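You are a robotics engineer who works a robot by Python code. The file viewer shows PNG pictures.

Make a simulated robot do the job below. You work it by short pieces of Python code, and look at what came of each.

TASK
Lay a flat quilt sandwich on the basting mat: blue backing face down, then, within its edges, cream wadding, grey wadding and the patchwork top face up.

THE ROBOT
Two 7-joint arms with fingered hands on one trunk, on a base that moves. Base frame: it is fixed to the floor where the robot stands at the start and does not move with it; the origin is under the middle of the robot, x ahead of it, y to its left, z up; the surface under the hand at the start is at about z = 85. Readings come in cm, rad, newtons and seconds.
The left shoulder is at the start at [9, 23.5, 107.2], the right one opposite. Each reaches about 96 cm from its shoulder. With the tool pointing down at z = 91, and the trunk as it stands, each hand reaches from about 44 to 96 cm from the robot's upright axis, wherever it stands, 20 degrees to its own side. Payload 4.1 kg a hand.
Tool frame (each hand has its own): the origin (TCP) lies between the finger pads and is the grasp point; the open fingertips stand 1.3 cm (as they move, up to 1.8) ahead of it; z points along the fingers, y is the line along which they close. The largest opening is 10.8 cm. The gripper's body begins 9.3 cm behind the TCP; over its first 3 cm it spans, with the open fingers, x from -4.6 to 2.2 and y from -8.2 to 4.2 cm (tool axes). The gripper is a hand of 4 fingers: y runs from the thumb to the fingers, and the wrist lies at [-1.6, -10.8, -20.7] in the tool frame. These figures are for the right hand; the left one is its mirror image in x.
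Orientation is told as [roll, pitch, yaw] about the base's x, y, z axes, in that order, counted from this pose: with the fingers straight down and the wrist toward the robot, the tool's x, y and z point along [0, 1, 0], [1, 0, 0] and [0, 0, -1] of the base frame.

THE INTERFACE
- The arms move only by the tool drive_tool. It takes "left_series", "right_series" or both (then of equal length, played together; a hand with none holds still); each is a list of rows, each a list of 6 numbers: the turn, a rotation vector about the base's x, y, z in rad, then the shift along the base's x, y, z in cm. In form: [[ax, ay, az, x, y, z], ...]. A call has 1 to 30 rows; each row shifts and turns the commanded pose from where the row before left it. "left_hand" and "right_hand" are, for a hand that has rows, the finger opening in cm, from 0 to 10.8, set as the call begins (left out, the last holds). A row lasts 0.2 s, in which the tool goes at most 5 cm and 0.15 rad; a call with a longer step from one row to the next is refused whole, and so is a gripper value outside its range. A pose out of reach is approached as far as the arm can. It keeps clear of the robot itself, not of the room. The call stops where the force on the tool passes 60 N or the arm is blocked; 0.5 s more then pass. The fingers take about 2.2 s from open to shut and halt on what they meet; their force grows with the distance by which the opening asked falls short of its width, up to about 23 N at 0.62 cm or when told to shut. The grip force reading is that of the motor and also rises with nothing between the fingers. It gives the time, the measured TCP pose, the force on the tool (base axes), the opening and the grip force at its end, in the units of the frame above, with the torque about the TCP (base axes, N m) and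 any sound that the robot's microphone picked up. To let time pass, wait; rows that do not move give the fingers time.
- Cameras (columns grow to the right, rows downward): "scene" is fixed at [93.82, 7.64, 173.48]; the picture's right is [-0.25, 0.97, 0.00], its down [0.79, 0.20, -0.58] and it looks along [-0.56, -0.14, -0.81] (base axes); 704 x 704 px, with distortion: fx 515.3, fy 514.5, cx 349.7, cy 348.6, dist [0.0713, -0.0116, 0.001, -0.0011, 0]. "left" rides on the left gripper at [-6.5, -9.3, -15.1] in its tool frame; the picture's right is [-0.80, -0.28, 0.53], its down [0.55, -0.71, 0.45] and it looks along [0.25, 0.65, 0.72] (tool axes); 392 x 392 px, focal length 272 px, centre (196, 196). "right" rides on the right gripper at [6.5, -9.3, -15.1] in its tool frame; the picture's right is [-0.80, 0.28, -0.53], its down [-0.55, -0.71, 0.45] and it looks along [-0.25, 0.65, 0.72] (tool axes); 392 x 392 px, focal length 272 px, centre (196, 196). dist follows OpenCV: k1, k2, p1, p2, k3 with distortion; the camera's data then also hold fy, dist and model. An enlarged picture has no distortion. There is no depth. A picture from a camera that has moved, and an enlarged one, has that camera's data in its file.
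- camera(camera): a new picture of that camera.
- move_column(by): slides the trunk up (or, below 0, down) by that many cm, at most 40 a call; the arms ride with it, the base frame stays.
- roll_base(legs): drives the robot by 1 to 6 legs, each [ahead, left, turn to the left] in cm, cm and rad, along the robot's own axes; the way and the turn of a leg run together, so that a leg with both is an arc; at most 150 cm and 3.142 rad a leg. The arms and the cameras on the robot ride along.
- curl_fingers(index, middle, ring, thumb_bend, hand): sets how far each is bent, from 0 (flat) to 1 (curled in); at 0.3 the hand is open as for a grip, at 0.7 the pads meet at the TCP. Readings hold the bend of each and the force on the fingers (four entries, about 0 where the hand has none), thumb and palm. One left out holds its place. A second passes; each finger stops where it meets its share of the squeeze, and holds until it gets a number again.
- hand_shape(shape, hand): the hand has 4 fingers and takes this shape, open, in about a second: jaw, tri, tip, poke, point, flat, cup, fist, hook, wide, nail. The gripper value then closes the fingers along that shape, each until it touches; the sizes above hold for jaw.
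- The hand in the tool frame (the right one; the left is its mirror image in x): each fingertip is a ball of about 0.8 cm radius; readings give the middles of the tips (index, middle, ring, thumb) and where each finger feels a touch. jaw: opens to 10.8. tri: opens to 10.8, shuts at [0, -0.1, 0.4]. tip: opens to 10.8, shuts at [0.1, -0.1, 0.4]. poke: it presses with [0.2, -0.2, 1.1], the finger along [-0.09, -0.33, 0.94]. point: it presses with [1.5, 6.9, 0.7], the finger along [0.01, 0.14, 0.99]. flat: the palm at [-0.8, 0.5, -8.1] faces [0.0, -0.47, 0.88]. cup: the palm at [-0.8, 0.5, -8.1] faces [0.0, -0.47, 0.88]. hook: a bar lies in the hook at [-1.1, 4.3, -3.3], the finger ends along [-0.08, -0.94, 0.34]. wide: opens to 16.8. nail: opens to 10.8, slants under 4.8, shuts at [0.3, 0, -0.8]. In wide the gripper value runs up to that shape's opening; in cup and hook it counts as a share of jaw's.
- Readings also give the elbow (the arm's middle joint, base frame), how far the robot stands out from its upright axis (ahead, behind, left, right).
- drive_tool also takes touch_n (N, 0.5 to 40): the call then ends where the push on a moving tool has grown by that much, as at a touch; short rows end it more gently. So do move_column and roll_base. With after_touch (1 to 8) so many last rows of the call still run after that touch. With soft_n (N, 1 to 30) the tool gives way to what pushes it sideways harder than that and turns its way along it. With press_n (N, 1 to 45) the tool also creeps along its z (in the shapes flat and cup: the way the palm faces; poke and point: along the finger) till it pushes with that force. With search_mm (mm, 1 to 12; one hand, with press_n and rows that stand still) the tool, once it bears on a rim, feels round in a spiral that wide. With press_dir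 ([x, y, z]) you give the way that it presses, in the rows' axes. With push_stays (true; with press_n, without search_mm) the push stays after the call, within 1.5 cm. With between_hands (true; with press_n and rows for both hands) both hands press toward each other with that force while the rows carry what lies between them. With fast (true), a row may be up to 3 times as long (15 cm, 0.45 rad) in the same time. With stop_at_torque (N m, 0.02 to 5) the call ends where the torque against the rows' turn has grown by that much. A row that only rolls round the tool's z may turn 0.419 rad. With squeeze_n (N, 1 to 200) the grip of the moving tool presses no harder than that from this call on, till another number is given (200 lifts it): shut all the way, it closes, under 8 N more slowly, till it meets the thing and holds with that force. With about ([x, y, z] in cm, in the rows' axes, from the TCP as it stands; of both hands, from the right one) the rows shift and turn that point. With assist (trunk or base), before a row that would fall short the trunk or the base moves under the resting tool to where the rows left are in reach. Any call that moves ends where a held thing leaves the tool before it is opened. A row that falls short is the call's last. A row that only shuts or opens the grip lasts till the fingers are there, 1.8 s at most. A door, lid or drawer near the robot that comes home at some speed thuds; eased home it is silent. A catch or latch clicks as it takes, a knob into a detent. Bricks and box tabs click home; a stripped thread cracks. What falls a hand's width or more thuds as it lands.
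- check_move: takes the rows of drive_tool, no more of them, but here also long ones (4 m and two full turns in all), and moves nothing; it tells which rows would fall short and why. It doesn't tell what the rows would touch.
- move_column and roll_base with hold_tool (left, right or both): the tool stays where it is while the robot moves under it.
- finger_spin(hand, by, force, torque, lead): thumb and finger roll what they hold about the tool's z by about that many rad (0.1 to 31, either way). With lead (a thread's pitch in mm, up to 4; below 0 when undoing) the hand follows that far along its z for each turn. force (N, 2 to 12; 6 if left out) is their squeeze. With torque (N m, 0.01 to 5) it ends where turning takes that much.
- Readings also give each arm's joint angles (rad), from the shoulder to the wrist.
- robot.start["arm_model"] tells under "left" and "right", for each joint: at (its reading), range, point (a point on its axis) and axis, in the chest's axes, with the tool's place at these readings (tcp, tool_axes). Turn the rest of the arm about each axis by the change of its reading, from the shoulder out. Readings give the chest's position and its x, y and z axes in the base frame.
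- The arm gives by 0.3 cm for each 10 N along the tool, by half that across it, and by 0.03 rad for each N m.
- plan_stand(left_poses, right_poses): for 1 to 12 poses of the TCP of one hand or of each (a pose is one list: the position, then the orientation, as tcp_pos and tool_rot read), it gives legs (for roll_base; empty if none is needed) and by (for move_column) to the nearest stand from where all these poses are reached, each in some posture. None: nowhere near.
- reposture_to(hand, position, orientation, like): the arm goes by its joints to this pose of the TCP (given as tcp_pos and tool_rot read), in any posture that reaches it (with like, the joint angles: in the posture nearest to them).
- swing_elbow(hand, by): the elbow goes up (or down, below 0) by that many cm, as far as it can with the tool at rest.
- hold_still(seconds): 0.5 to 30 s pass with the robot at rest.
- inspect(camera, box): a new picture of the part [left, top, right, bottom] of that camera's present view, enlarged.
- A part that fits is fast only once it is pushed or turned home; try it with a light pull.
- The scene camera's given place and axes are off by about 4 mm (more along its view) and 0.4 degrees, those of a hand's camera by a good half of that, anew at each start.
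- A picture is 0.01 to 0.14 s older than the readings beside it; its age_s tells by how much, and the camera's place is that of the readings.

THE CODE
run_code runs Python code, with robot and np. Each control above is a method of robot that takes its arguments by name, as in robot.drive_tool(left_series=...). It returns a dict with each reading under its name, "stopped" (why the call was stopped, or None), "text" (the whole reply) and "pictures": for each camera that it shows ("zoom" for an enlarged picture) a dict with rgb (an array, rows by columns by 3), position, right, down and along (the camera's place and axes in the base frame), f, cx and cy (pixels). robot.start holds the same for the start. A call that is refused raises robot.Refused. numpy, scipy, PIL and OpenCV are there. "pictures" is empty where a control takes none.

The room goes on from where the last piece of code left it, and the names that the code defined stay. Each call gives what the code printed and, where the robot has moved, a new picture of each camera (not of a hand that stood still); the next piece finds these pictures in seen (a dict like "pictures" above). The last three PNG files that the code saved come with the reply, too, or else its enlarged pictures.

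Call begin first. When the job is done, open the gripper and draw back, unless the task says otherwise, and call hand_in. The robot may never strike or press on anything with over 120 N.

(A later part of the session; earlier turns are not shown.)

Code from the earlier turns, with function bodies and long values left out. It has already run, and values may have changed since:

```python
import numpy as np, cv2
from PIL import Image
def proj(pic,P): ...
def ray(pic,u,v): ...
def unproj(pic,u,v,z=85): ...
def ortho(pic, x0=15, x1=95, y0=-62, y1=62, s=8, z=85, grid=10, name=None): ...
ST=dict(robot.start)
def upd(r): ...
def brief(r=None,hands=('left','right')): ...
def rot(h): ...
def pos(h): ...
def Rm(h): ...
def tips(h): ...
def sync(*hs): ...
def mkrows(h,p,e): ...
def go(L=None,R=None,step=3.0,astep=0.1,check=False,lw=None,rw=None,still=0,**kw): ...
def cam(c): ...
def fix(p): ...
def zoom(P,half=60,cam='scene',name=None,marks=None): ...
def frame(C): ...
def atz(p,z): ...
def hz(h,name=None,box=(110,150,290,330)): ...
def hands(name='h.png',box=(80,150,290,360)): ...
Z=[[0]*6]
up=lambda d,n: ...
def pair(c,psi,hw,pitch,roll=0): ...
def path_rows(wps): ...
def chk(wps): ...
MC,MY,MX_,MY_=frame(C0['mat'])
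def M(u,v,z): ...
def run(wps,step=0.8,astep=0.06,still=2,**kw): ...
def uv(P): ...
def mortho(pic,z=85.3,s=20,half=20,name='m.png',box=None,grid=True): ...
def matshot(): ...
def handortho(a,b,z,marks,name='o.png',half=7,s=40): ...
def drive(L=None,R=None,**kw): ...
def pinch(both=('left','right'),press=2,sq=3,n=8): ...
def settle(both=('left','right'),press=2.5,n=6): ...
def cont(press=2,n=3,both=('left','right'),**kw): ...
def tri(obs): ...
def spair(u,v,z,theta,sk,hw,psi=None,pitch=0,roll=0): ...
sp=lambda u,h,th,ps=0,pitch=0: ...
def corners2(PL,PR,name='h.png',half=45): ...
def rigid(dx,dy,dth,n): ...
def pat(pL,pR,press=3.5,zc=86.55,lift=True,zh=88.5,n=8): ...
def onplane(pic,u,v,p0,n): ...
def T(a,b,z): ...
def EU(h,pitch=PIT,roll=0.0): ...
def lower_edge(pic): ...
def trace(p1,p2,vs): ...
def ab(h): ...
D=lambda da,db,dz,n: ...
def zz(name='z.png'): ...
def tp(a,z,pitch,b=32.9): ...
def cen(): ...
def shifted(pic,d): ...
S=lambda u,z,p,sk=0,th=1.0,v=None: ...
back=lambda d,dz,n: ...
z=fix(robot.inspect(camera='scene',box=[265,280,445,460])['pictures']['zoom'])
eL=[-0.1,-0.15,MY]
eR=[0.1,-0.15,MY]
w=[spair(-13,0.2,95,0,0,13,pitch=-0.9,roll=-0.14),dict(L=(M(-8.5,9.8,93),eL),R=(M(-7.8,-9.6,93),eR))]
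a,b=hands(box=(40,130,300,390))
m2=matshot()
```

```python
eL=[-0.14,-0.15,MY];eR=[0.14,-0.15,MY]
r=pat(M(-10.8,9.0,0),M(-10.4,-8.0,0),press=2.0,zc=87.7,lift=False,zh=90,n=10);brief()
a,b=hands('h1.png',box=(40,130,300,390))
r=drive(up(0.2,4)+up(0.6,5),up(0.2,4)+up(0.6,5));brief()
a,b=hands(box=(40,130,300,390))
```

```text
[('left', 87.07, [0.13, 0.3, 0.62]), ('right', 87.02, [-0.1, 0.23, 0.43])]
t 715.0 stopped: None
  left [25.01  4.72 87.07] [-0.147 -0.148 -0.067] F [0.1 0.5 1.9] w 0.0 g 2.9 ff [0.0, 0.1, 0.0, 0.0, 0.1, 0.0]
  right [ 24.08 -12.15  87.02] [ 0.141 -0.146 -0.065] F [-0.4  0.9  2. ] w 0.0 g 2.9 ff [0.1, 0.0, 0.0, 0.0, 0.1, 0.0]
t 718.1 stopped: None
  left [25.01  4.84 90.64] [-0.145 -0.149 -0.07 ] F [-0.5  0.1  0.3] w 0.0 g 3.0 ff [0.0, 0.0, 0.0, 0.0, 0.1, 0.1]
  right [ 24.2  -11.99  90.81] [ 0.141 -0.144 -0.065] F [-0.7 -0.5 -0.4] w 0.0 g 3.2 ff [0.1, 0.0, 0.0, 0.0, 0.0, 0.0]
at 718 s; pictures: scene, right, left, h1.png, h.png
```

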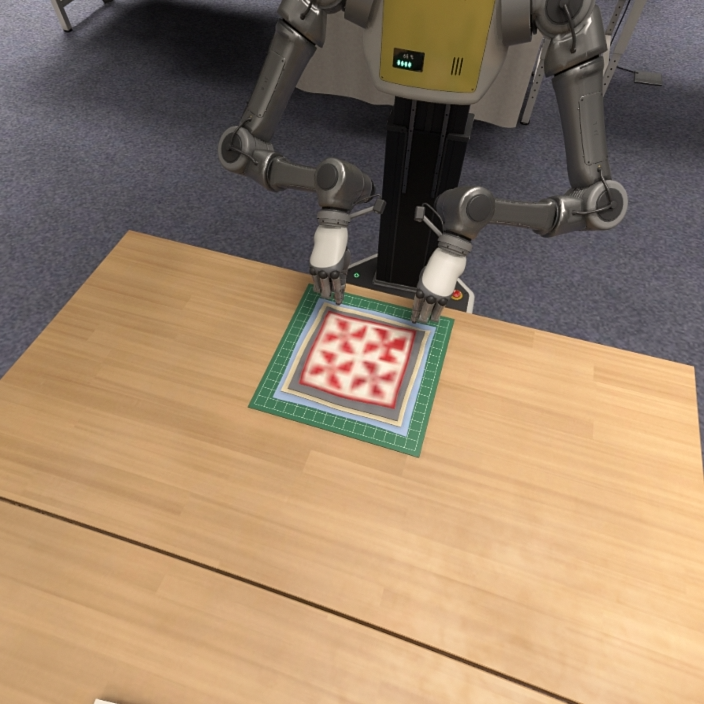

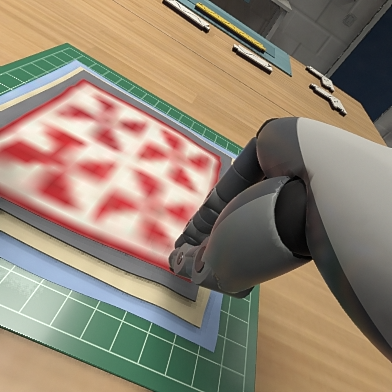

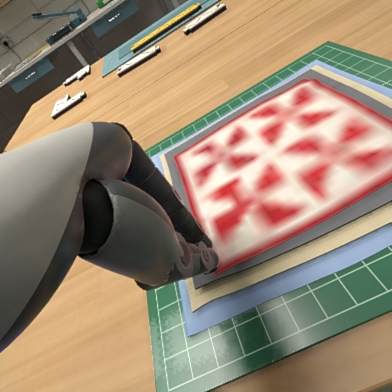

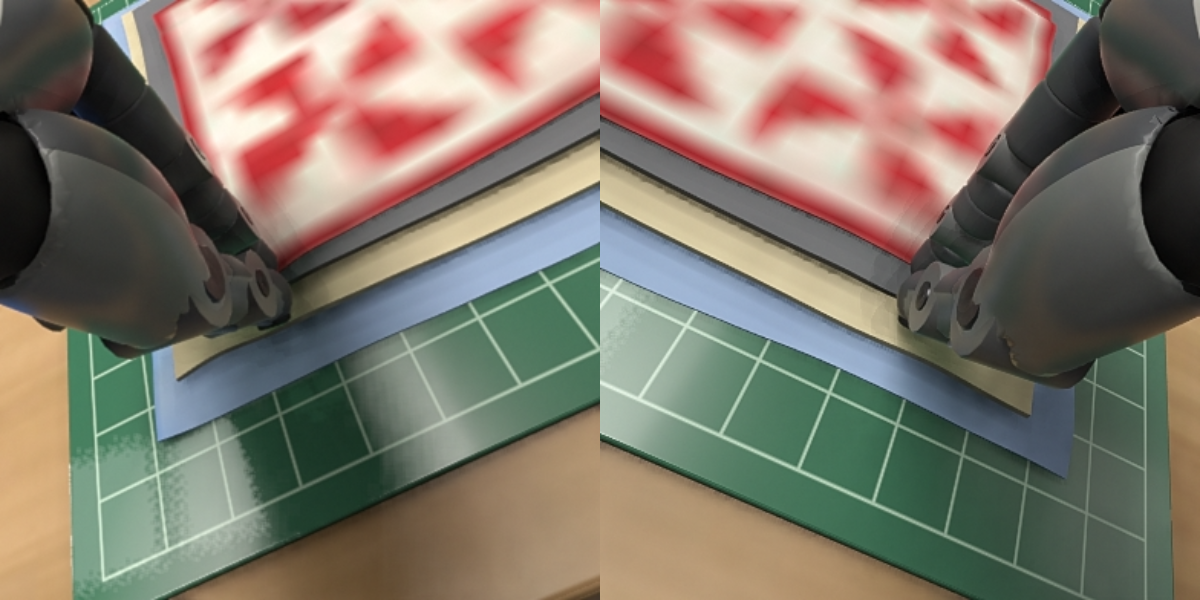

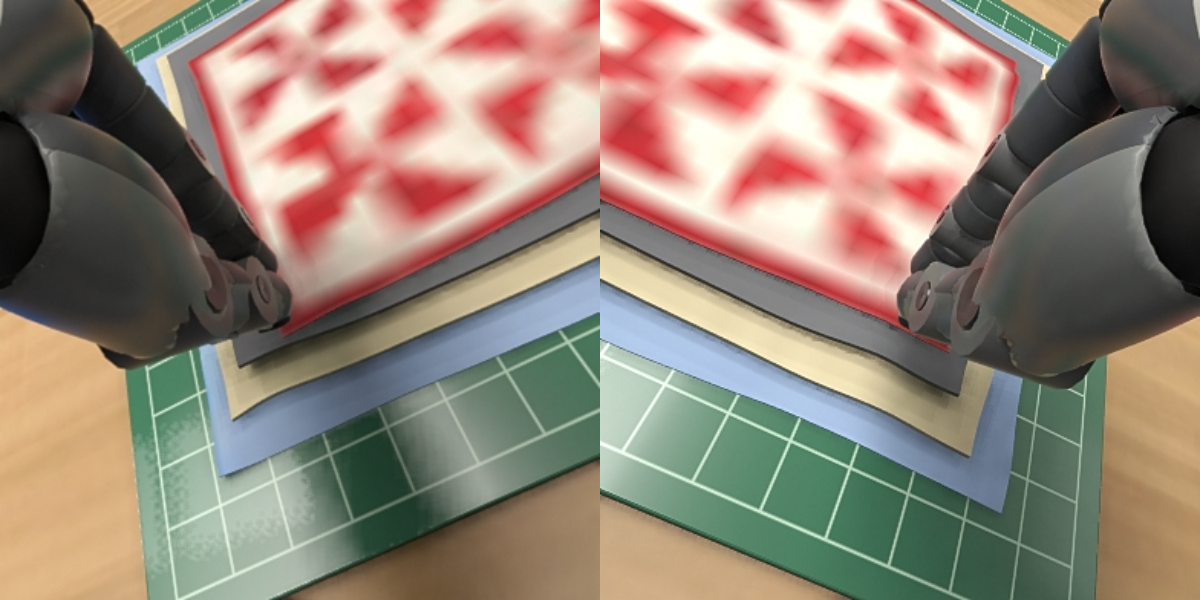

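```python
w=[dict(L=(M(6.3,8.9,91),eL),R=(M(6.7,-8.9,91),eR))];print(chk(w))
r=run(w,step=1.3);brief();print(ST['left_elbow'],ST['right_elbow'])
a=robot.inspect(camera='left',box=[170,130,350,310])['pictures']['zoom'];b=robot.inspect(camera='right',box=[42,130,222,310])['pictures']['zoom']
Image.fromarray(np.hstack([cv2.resize(a['rgb'],(700,700)),cv2.resize(b['rgb'],(700,700))])).save('h0.png')
r=pat(M(6.3,8.9,0),M(6.7,-8.9,0),press=1.5,zc=87.7,lift=False,zh=90,n=10);brief()
a,b=hands('h1.png',box=(40,130,300,390))
r=drive(up(0.2,4)+up(0.6,5),up(0.2,4)+up(0.6,5));brief()
a,b=hands(box=(40,130,300,390))
```

```text
every row is in reach
left fingertips at the last pose, as now bent (base frame): [[42.4, 3.3, 90.5], [40.8, 5.3, 95.9], [40.5, 7.2, 96.5], [41.3, 3.5, 90.5]]
right fingertips at the last pose, as now bent (base frame): [[41.7, -13.9, 90.7], [39.9, -15.7, 96.4], [39.5, -17.6, 96.9], [40.5, -13.9, 90.6]]
t 722.8 stopped: None
  left [41.71  3.57 90.79] [-0.137 -0.148 -0.066] F [ 0.3 -0.4  0.5] w 0.0 g 2.9 ff [0.0, 0.1, 0.0, 0.1, 0.1, 0.0]
  right [ 41.33 -14.39  90.79] [ 0.136 -0.157 -0.064] F [-0.6 -0.1 -0.3] w 0.0 g 3.3 ff [0.0, 0.0, 0.0, 0.1, 0.0, 0.0]
[1.67, 30.23, 104.76] [0.73, -39.44, 105.25]
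[('left', 87.37, [-0.08, 0.47, 0.94]), ('right', 87.38, [-0.08, -0.01, 0.56])]
t 727.6 stopped: None
  left [41.76  3.57 87.37] [-0.135 -0.148 -0.066] F [0.3 0.3 0.5] w 0.0 g 2.8 ff [0.0, 0.0, 0.1, 0.0, 0.0, 0.0]
  right [ 41.39 -14.17  87.38] [ 0.138 -0.157 -0.062] F [0.4 0.1 1.1] w 0.0 g 3.0 ff [0.0, 0.1, 0.0, 0.0, 0.0, 0.1]
t 729.8 stopped: None
  left [41.7   3.84 91.16] [-0.135 -0.15  -0.066] F [ 0.4 -0.5 -0.3] w 0.0 g 2.7 ff [0.1, 0.0, 0.1, 0.1, 0.1, 0.1]
  right [ 41.42 -14.21  91.29] [ 0.137 -0.155 -0.057] F [ 0.2  0.1 -0.5] w 0.0 g 2.9 ff [0.0, 0.0, 0.1, 0.1, 0.1, 0.0]
at 730 s; pictures: scene, right, left, h0.png, h1.png, h.png
```

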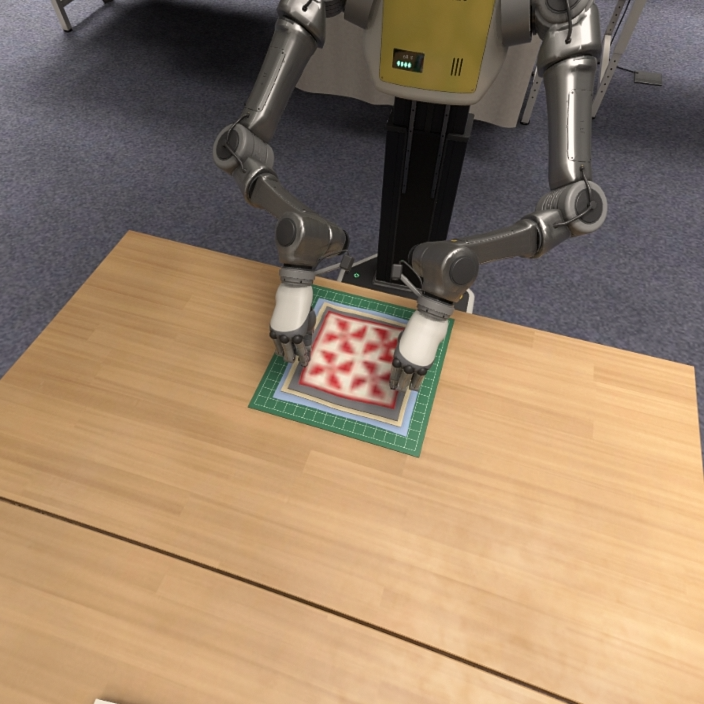

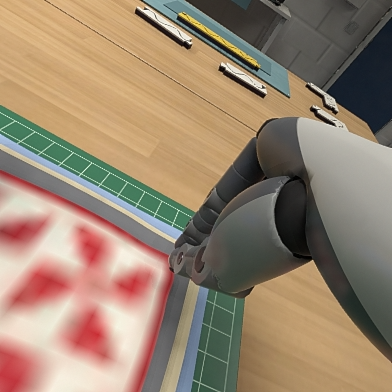

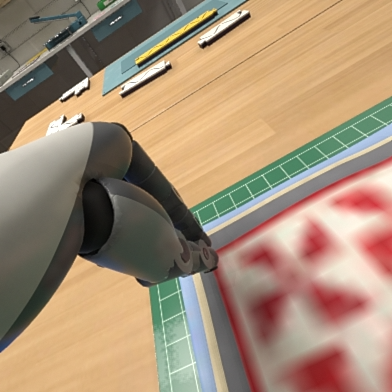

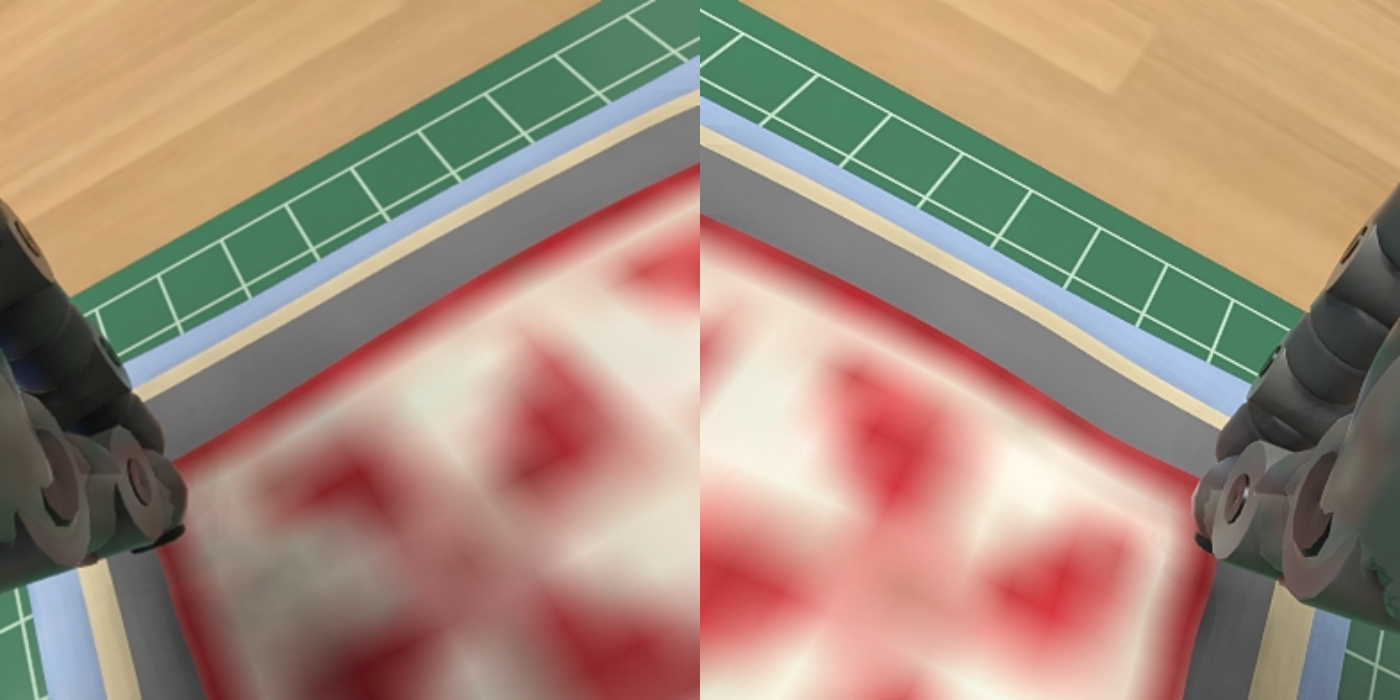

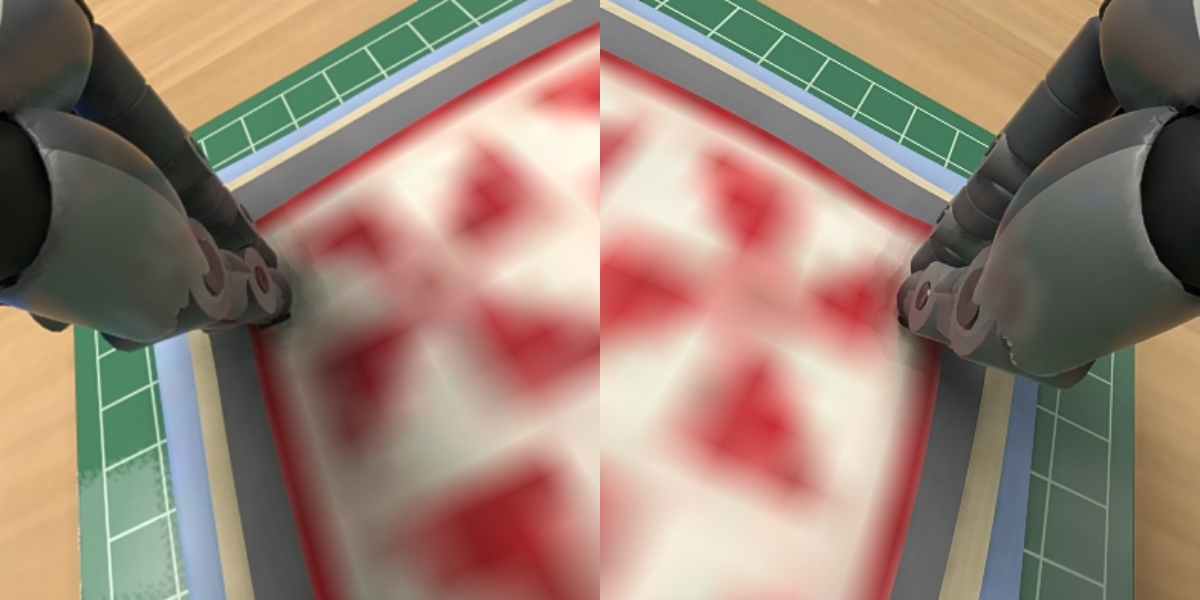

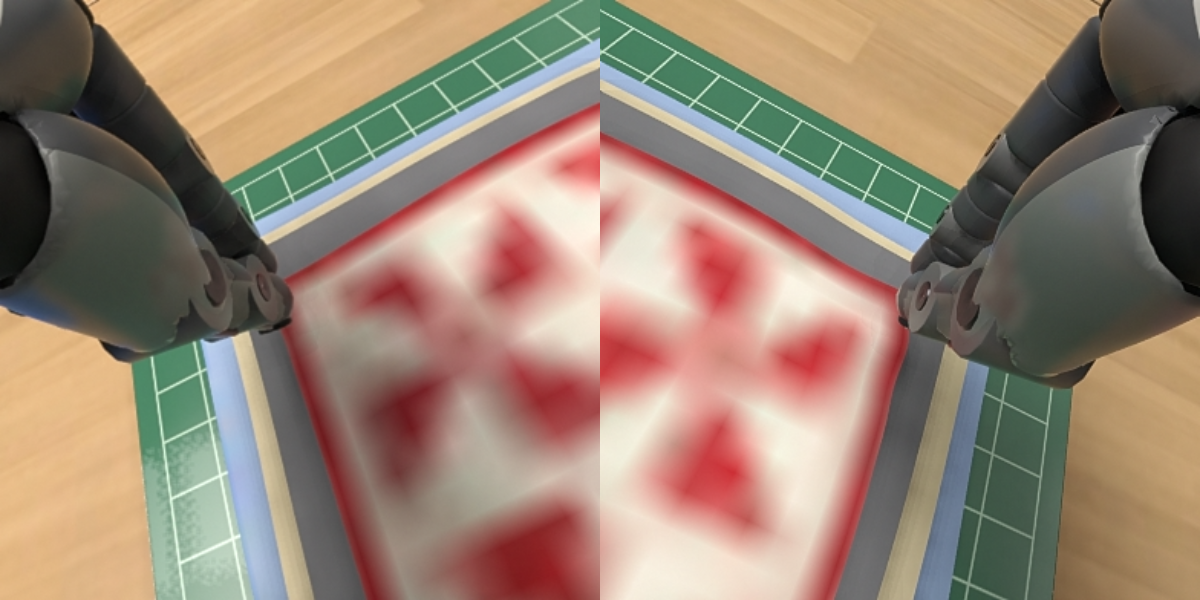

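```python
w=[dict(L=(M(5,10,96),eL),R=(M(5,-10,96),eR)),spair(-14,0.2,97,0,0,14,pitch=-0.8,roll=-0.14),spair(-22,0.2,94,0,0,14,pitch=-1.15,roll=-0.1),spair(-22,0.2,90.3,0,0,14,pitch=-1.15,roll=-0.1)]
print(chk(w))
r=run(w,step=1.5,astep=0.06);brief();print(ST['left_elbow'],ST['right_elbow'])
def prof(h,name):
    base=robot.camera(camera=h)['pictures'][h]
    c=proj(base,M(-6,0,86.2));half=85
    u=int(min(max(c[0],half),392-half));v=int(min(max(c[1],half),392-half))
    p=robot.inspect(camera=h,box=[u-half,v-half,u+half,v+half])['pictures']['zoom']
    # elevation view of the plane u=-9
    s=45;V=np.arange(16*s,-16*s,-1)/s;Zz=np.arange(int(89*s),int(83.5*s),-1)/s
    VV,ZZ=np.meshgrid(V,Zz);P=MC+(-9)*MX_+VV[...,None]*MY_;P[...,2]=ZZ
    q=proj(p,P).astype(np.float32);im=cv2.remap(p['rgb'],q[...,0],q[...,1],cv2.INTER_CUBIC)
    for k in(85,86,87,88):
        y=int((89-k)*s);cv2.line(im,(0,y),(30,y),(255,255,0),1);cv2.putText(im,str(k),(32,y+4),0,.45,(255,255,0),1)
    print(h,'camera',np.round(p['position'],1));return im
Image.fromarray(np.vstack([prof('left',0),prof('right',0)])).save('p.png')
m2=matshot();mortho(m2,86.15)
```

```text
every row is in reach
left fingertips at the last pose, as now bent (base frame): [[14.6, 10.5, 90.7], [9.3, 12.5, 92.0], [8.6, 14.4, 92.1], [14.0, 10.6, 89.5]]
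right fingertips at the last pose, as now bent (base frame): [[12.8, -17.1, 90.4], [6.9, -18.5, 92.1], [6.2, -20.3, 92.2], [12.2, -17.2, 89.4]]
t 736.0 stopped: None
  left [13.8  10.65 90.19] [-0.1   -1.151 -0.063] F [-0.4 -0.3  0.5] w 0.0 g 3.1 ff [0.1, 0.0, 0.0, 0.1, 0.0, 0.0]
  right [ 12.28 -17.42  90.25] [ 0.099 -1.144 -0.059] F [-0.2  0.7 -0.4] w 0.0 g 3.2 ff [0.1, 0.0, 0.1, 0.0, 0.0, 0.0]
[-32.43, 38.52, 94.85] [-26.83, -47.97, 95.44]
left camera [-4.6  6.8 88.2]
right camera [ -5.7 -11.4  88.1]
at 736 s; pictures: scene, right, left, p.png, m.png
```

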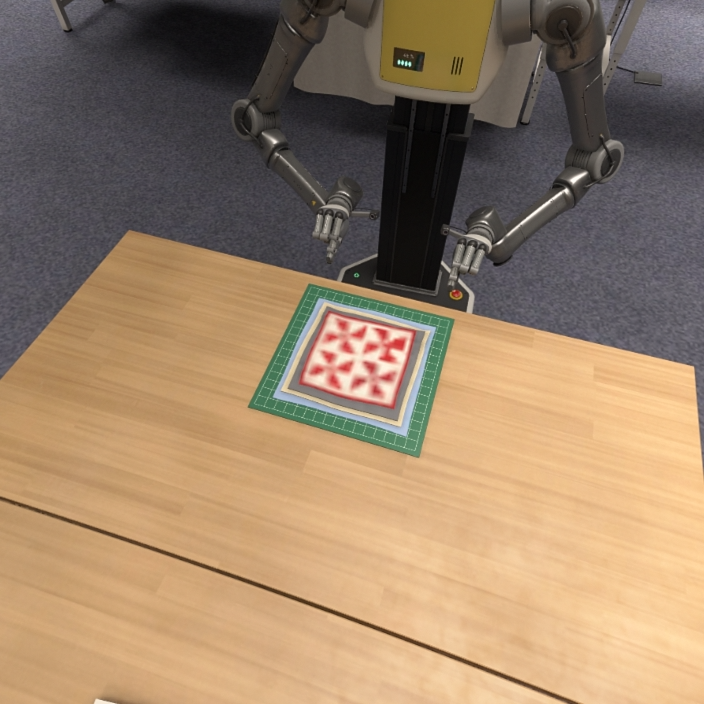

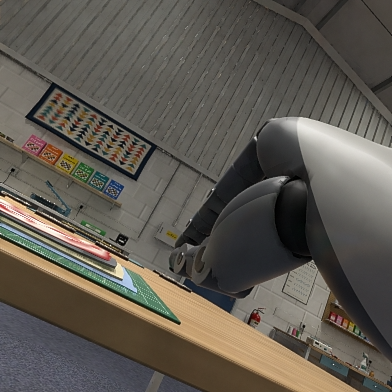

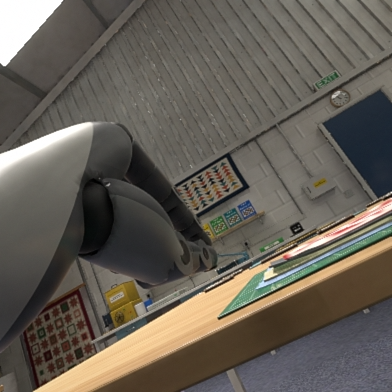

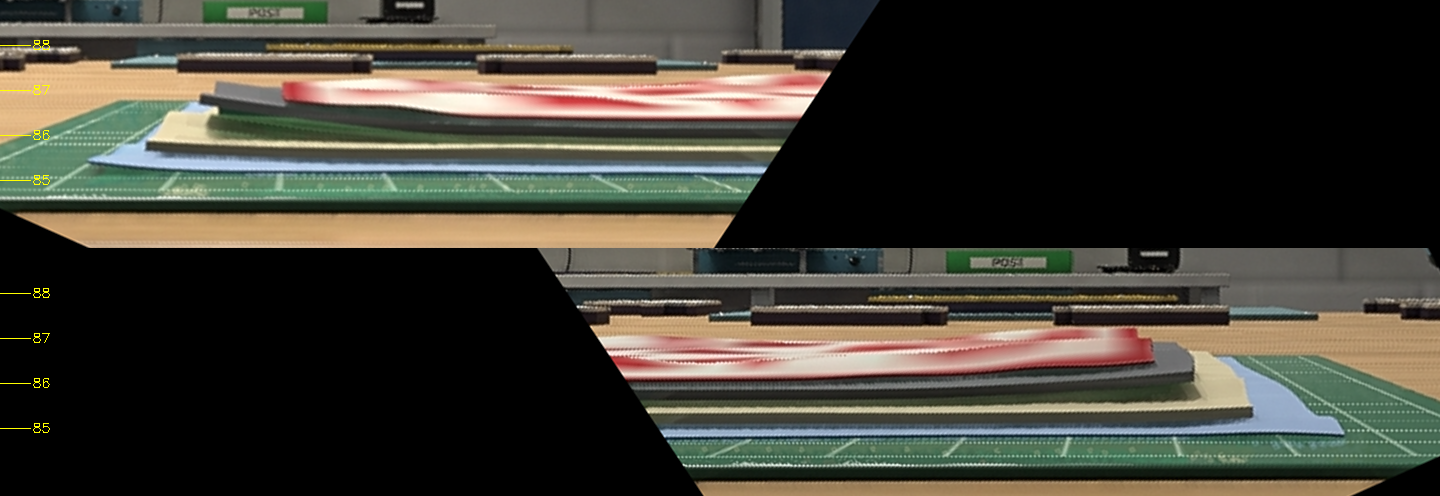

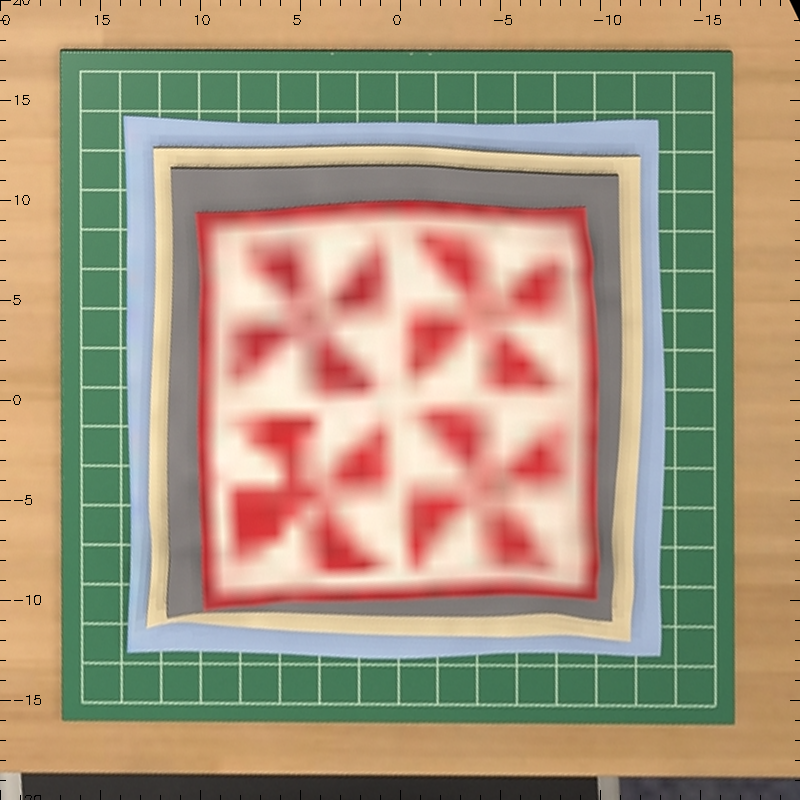

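```python
w=[dict(L=(M(-21,20,92),[-0.1,-1.15,-0.3])),dict(L=(M(-17,28,90.6),[-0.1,-1.15,-0.55]))]
print(chk(w))
r=run(w,step=1.5,astep=0.06);brief();print(ST['left_elbow'])
def sprof(h,v0=11.0,name='p.png'):
    base=robot.camera(camera=h)['pictures'][h]
    c=proj(base,M(-4,v0,86.2));half=60
    u=int(min(max(c[0],half),392-half));v=int(min(max(c[1],half),392-half))
    p=robot.inspect(camera=h,box=[u-half,v-half,u+half,v+half])['pictures']['zoom']
    s=45;U=np.arange(14*s,-16*s,-1)/s;Zz=np.arange(int(89*s),int(83.5*s),-1)/s
    UU,ZZ=np.meshgrid(U,Zz);P=MC+v0*MY_+UU[...,None]*MX_;P[...,2]=ZZ
    q=proj(p,P).astype(np.float32);im=cv2.remap(p['rgb'],q[...,0],q[...,1],cv2.INTER_CUBIC)
    for k in(85,86,87,88):
        y=int((89-k)*s);cv2.line(im,(0,y),(30,y),(255,255,0),1);cv2.putText(im,str(k),(32,y+4),0,.45,(255,255,0),1)
    for k in range(-14,14,2):
        x=int((14-k)*s);cv2.line(im,(x,0),(x,12),(255,255,0),1);cv2.putText(im,str(k),(x-8,26),0,.45,(255,255,0),1)
    print(h,'camera',np.round(p['position'],1));Image.fromarray(im).save(name);Image.fromarray(p['rgb']).save('z.png');return im
p0=sprof('left')
```

```text
left hand would fall short: row 2 (row 2: joint 7 at its end (1 is at the shoulder); short by 2.7 cm and 0.07 rad; another posture of the arm reaches the last pose; with assist the robot looks for a place from which the rows are in reach)
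left fingertips at the last pose, as now bent (base frame): [[20.3, 23.6, 91.1], [16.1, 28.1, 92.6], [16.5, 30.1, 92.7], [19.8, 24.0, 90.0]]
right fingertips at the last pose, as now bent (base frame): [[12.7, -17.2, 90.5], [6.9, -18.5, 92.2], [6.1, -20.3, 92.3], [12.2, -17.2, 89.4]]
DEVIATION left [18.79 22.08 91.05] [19.80989425 24.10860043 90.6       ]
stands out: [55.6, 28.9, 63.5, 52.1]
chest position: [-35.02, -3.88, 128.01]
chest axes: [[1.0, -0.0063, -0.0024], [0.0063, 1.0, -0.0008], [0.0024, 0.0008, 1.0]]
stops so far: 2, the hardest at 102 N
t 739.4 stopped: short
  left [18.79 22.08 91.05] [-0.099 -1.152 -0.487] F [ 0.1  0.3 -0.2] w 0.0 g 3.5 ff [0.0, 0.1, 0.1, 0.1, 0.1, 0.1]
  right [ 12.15 -17.4   90.24] [ 0.095 -1.145 -0.054] F [0.1 0.7 0.9] w 0.0 g 2.9 ff [0.0, 0.1, 0.0, 0.0, 0.0, 0.1]
[-7.59, 51.3, 118.39]
left camera [ 0.3 26.1 89. ]
at 739 s; pictures: scene, left, p.png, z.png
```

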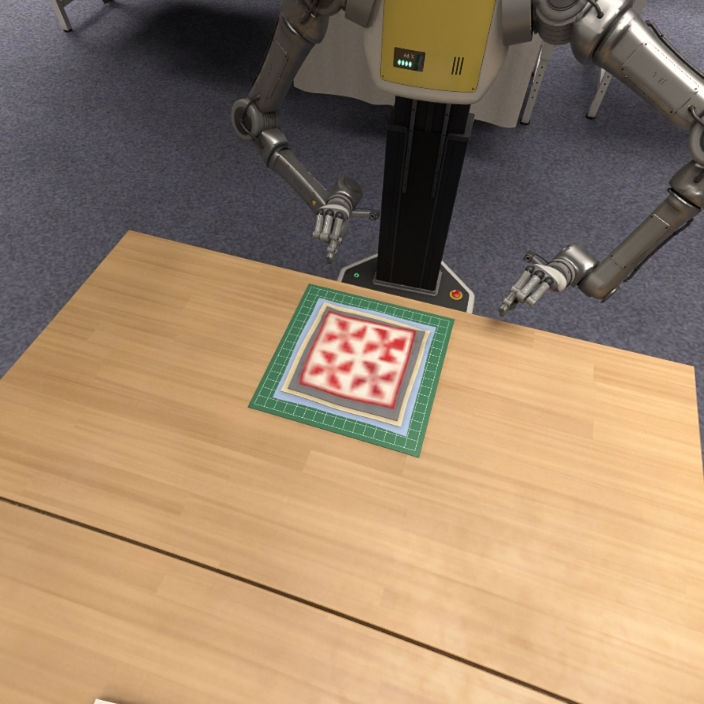

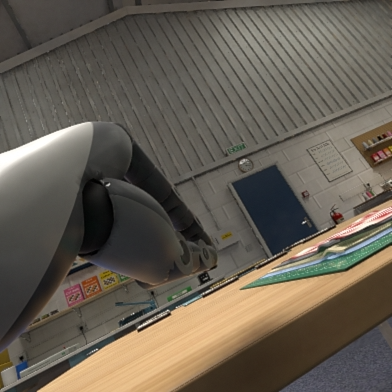

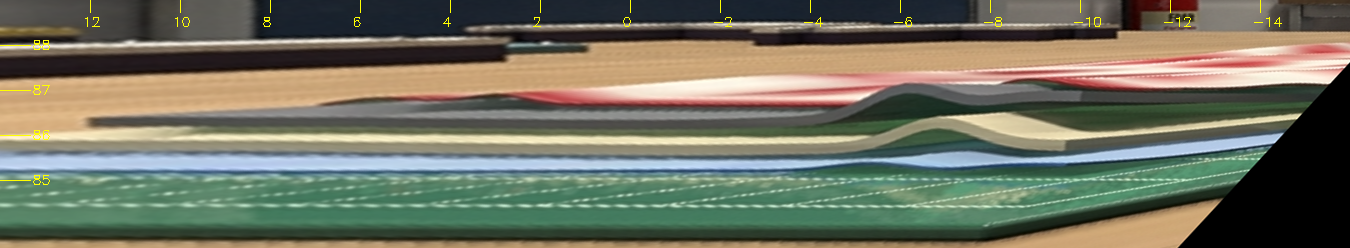

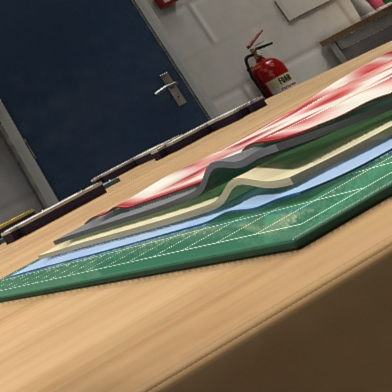

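```python
sync()
w=[dict(L=(M(-18,20,95),[-0.1,-1.0,-0.25])),dict(L=(M(-13,14,96),[-0.1,-0.6,MY])),dict(L=(M(-7.6,10.6,92),eL))]
t=chk(w);print(t)
if t.startswith('every row'):
    r=run(w,step=1.5,astep=0.06);brief();print(ST['left_elbow'])
```

```text
every row is in reach
left fingertips at the last pose, as now bent (base frame): [[28.6, 5.9, 91.6], [26.9, 7.9, 97.4], [26.7, 9.8, 97.9], [27.4, 6.0, 91.5]]
right fingertips at the last pose, as now bent (base frame): [[12.7, -17.2, 90.5], [6.9, -18.5, 92.2], [6.1, -20.3, 92.3], [12.2, -17.2, 89.4]]
t 745.0 stopped: None
  left [27.94  6.11 91.89] [-0.139 -0.15  -0.065] F [-0.7  0.2  0. ] w 0.0 g 3.2 ff [0.0, 0.0, 0.0, 0.0, 0.0, 0.0]
  right [ 12.16 -17.53  90.19] [ 0.099 -1.146 -0.056] F [ 0.2 -0.3  0.5] w 0.0 g 3.2 ff [0.0, 0.0, 0.1, 0.0, 0.1, 0.0]
[4.25, 42.02, 122.67]
at 745 s; pictures: scene, left
```

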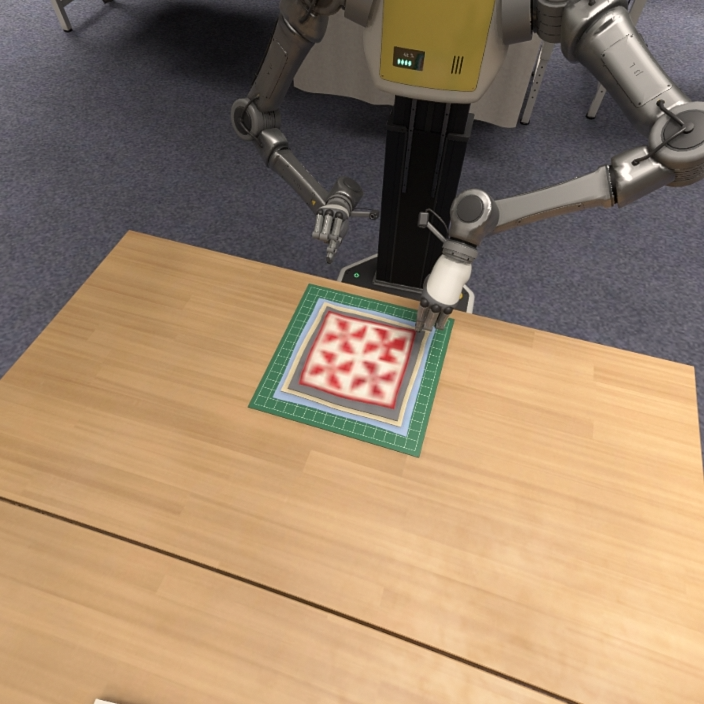

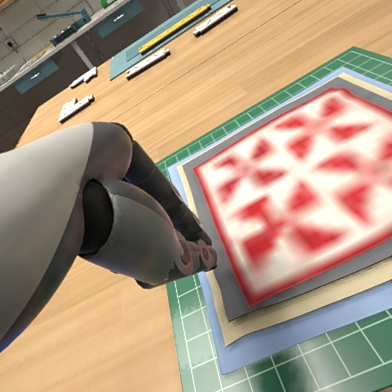

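```python
r=pat(M(-7.5,10.7,0),None,press=2.5,zc=87.5,lift=True,zh=90,n=14);brief(hands=('left',))
r=pat(M(-9.4,11.4,0),None,press=2.5,zc=87.3,lift=True,zh=89.5,n=14);brief(hands=('left',))
w=[dict(L=(M(-9.4,11.4,93),eL)),dict(L=(M(-13,14,96),[-0.1,-0.6,MY])),dict(L=(M(-18,20,95),[-0.1,-1.0,-0.25])),dict(L=(np.array([18.79,22.08,91.05]),[-0.099,-1.152,-0.47]))]
t=chk(w);print(t)
r=run(w,step=1.5,astep=0.06);brief();print(ST['left_elbow'])
p1=sprof('left');Image.fromarray(np.vstack([p0,p1])).save('p.png')
m2=matshot();mortho(m2,86.15)
```

```text
[('left', 87.25, [0.07, 0.56, 2.09]), ('right', 90.2, [-0.07, 0.17, 0.07])]
t 751.8 stopped: None
  left [28.39  6.3  89.38] [-0.139 -0.15  -0.065] F [-0.3 -0.1  0.2] w 0.0 g 2.5 ff [0.0, 0.0, 0.1, 0.0, 0.1, 0.0]
[('left', 87.25, [0.1, 0.51, 1.97]), ('right', 90.2, [0.18, -0.06, 0.19])]
t 758.8 stopped: None
  left [26.39  7.17 89.39] [-0.139 -0.15  -0.065] F [ 0.  -0.1 -0.6] w 0.0 g 2.6 ff [0.0, 0.0, 0.0, 0.1, 0.1, 0.1]
every row is in reach
left fingertips at the last pose, as now bent (base frame): [[19.3, 21.6, 91.2], [14.9, 25.7, 92.7], [15.1, 27.7, 92.7], [18.8, 21.9, 90.1]]
right fingertips at the last pose, as now bent (base frame): [[12.8, -17.2, 90.4], [6.9, -18.6, 92.1], [6.1, -20.4, 92.1], [12.2, -17.3, 89.3]]
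t 764.5 stopped: None
  left [18.69 22.19 90.9 ] [-0.111 -1.154 -0.456] F [-0.2  0.3 -0.3] w 0.0 g 2.6 ff [0.0, 0.1, 0.0, 0.0, 0.0, 0.0]
  right [ 12.27 -17.3   90.1 ] [ 0.097 -1.146 -0.056] F [0.3 0.7 0.1] w 0.0 g 3.0 ff [0.1, 0.0, 0.1, 0.0, 0.0, 0.0]
[-8.6, 51.86, 117.46]
left camera [ 0.3 25.9 88.9]
at 766 s; pictures: scene, left, z.png, p.png, m.png
```

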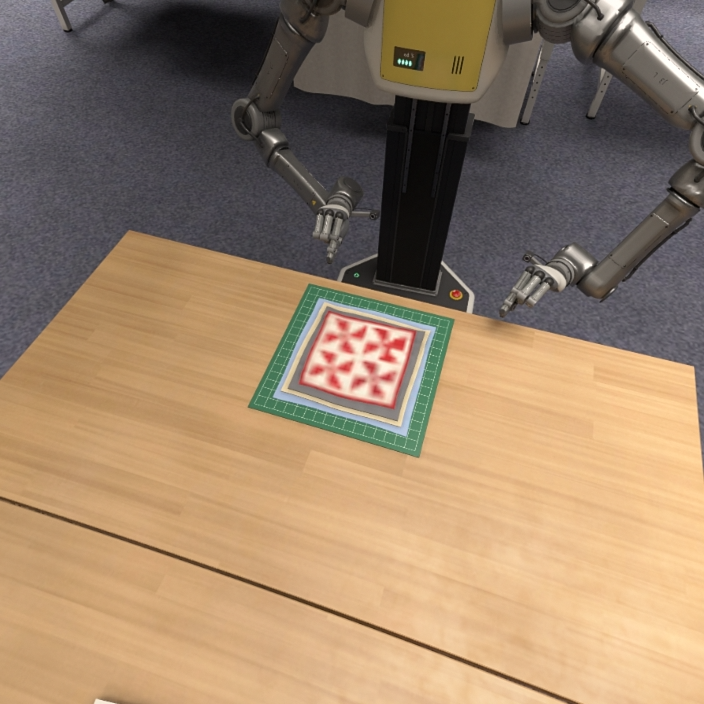

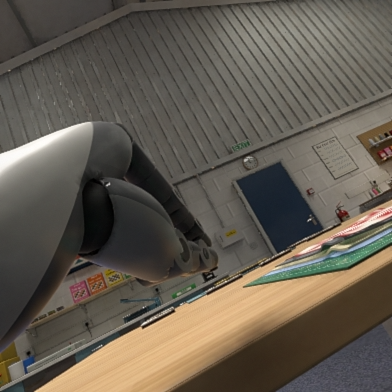

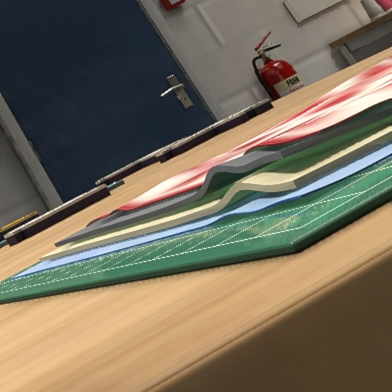

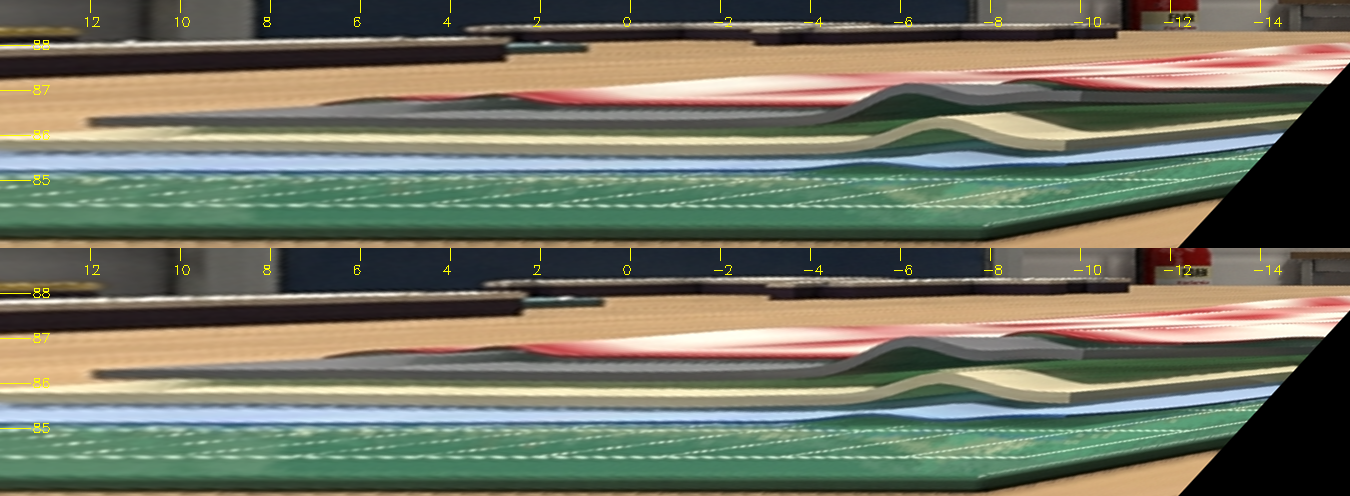

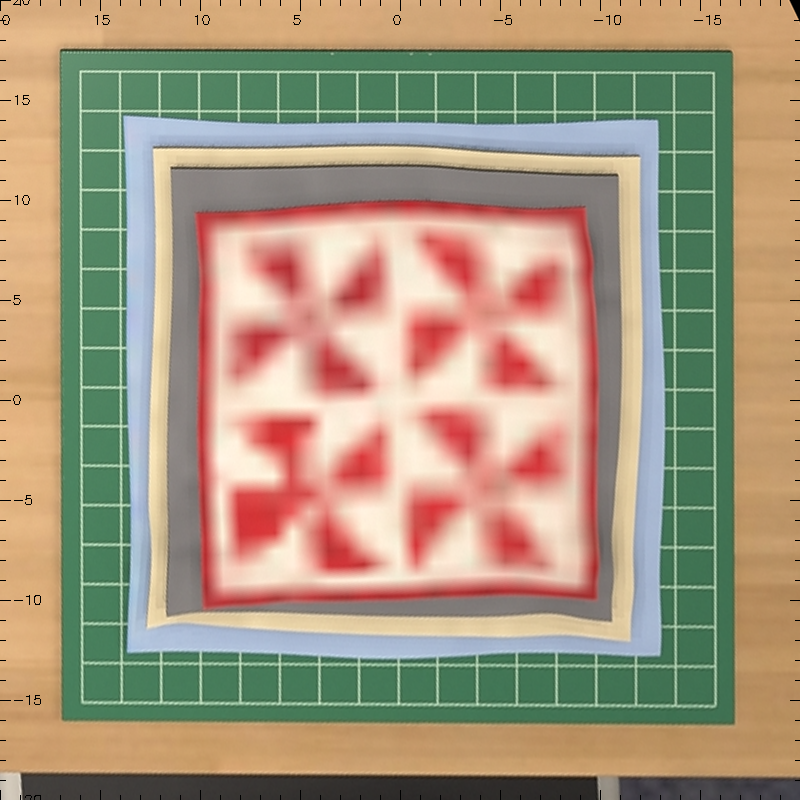

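```python
sync()
w=[dict(L=(M(-18,20,98),[-0.1,-0.95,-0.25]),R=(M(-21,-16,98),[0.1,-0.95,MY])),dict(L=(M(-17,20,105),[-0.1,-0.7,MY]),R=(M(-19,-18,105),[0.1,-0.7,MY]))]
t=chk(w);print(t)
r=run(w,step=1.5,astep=0.06)
r=drive(Z*10,Z*10,left_hand=9.0,right_hand=9.0);brief()
r=robot.roll_base(legs=[[-12,0,0]]);upd(r);sync();print(r['stopped'])
r=robot.hold_still(seconds=3);upd(r);brief();print(r['text'].split('\n')[-1])
z=fix(robot.inspect(camera='scene',box=[240,262,464,486])['pictures']['zoom']);Image.fromarray(z['rgb']).save('z.png')
Image.fromarray(np.hstack([robot.start['pictures']['scene']['rgb'],robot.camera(camera='scene')['pictures']['scene']['rgb']])).save('cmp.png')
```

```text
every row is in reach
left fingertips at the last pose, as now bent (base frame): [[20.2, 15.7, 105.1], [15.9, 17.7, 108.7], [15.4, 19.6, 109.0], [19.1, 15.9, 104.3]]
right fingertips at the last pose, as now bent (base frame): [[15.4, -21.6, 105.0], [10.9, -23.0, 109.0], [10.2, -24.8, 109.4], [14.5, -21.6, 104.3]]
t 779.4 stopped: None
  left [ 19.63  16.16 105.03] [-0.102 -0.699 -0.065] F [-0.6 -0.2 -0.1] w 9.69 g 0.1 ff [0.1, 0.0, 0.0, 0.1, 0.1, 0.0]
  right [ 14.81 -21.68 105.02] [ 0.1   -0.7   -0.059] F [-0.3 -0.3  0.1] w 9.15 g 0.0 ff [0.0, 0.1, 0.0, 0.0, 0.0, 0.0]
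None
t 784.4 stopped: None
  left [  7.54  16.05 105.12] [-0.102 -0.699 -0.066] F [-0.2  1.4 -0.7] w 9.69 g 0.0 ff [0.1, 0.0, 0.0, 0.0, 0.0, 0.1]
  right [  2.74 -21.7  105.07] [ 0.1   -0.702 -0.068] F [ 0.9 -0.1 -0.2] w 9.15 g 0.0 ff [0.0, 0.0, 0.1, 0.0, 0.0, 0.0]
stops so far: 2, the hardest at 102 N
at 785 s; pictures: scene, right, left, z.png, cmp.png
```

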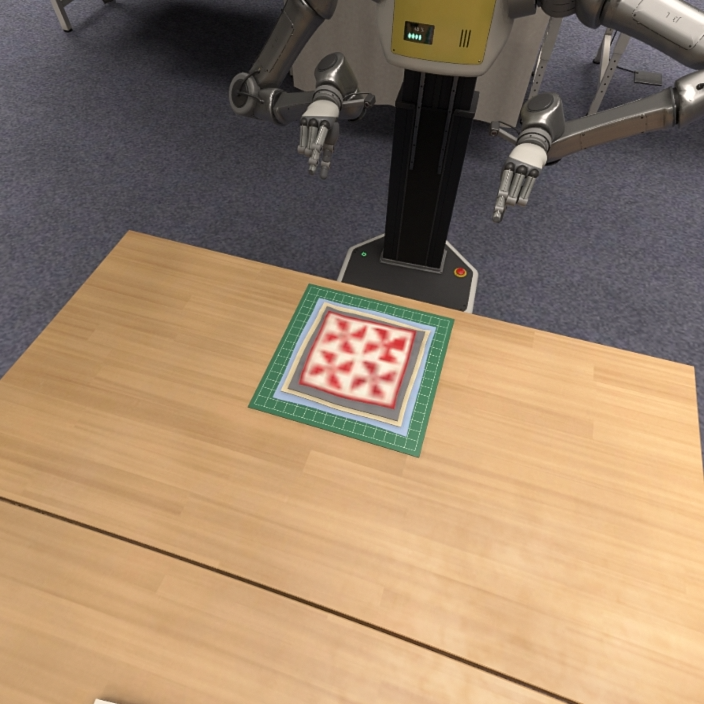

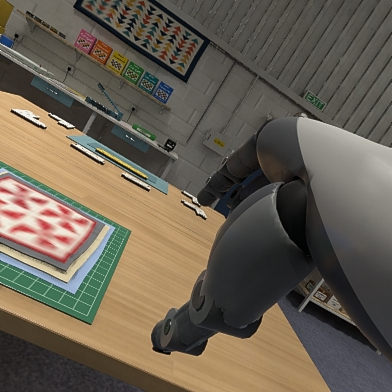

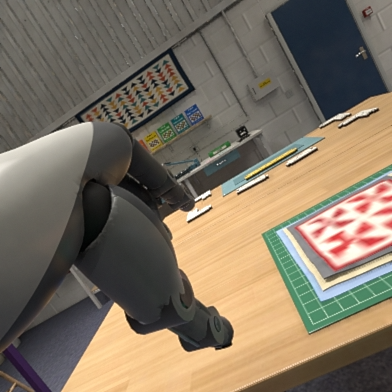

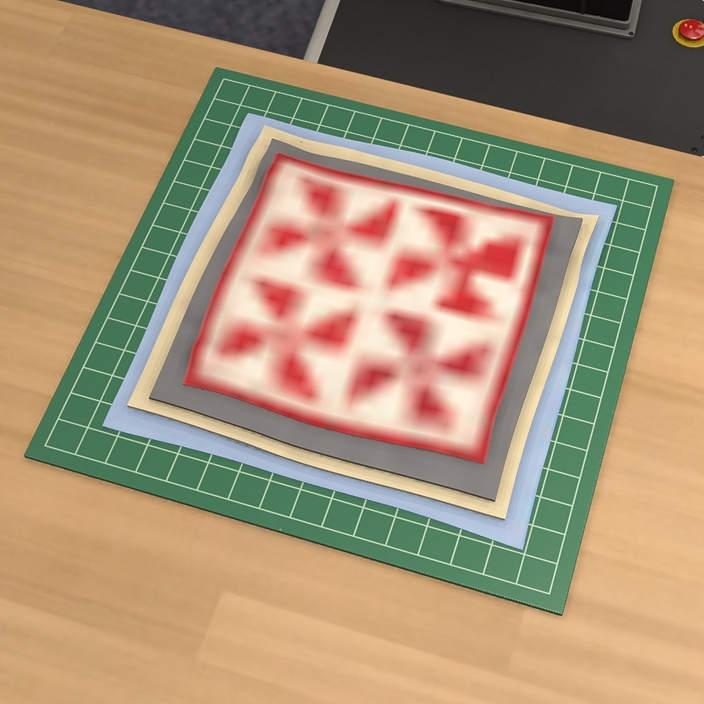

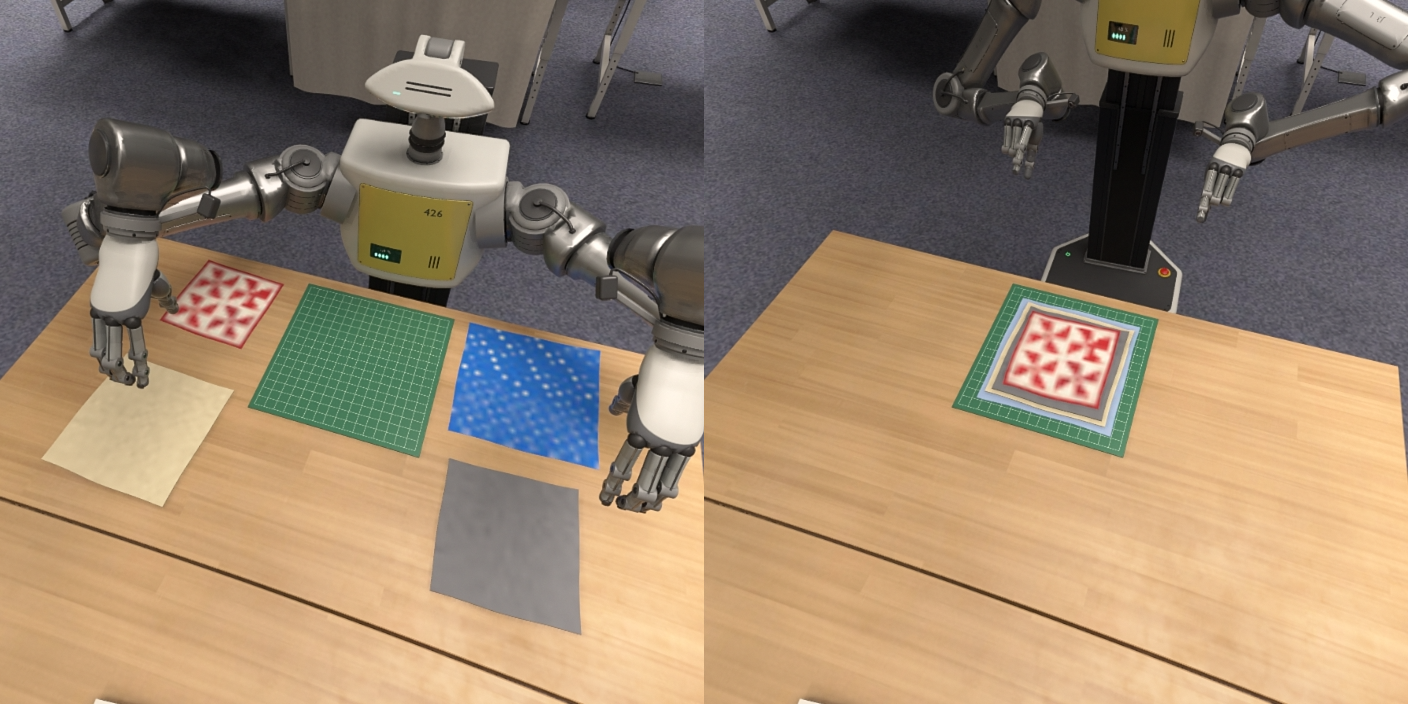

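Request:
hand_in()

```text
Handed in.
```

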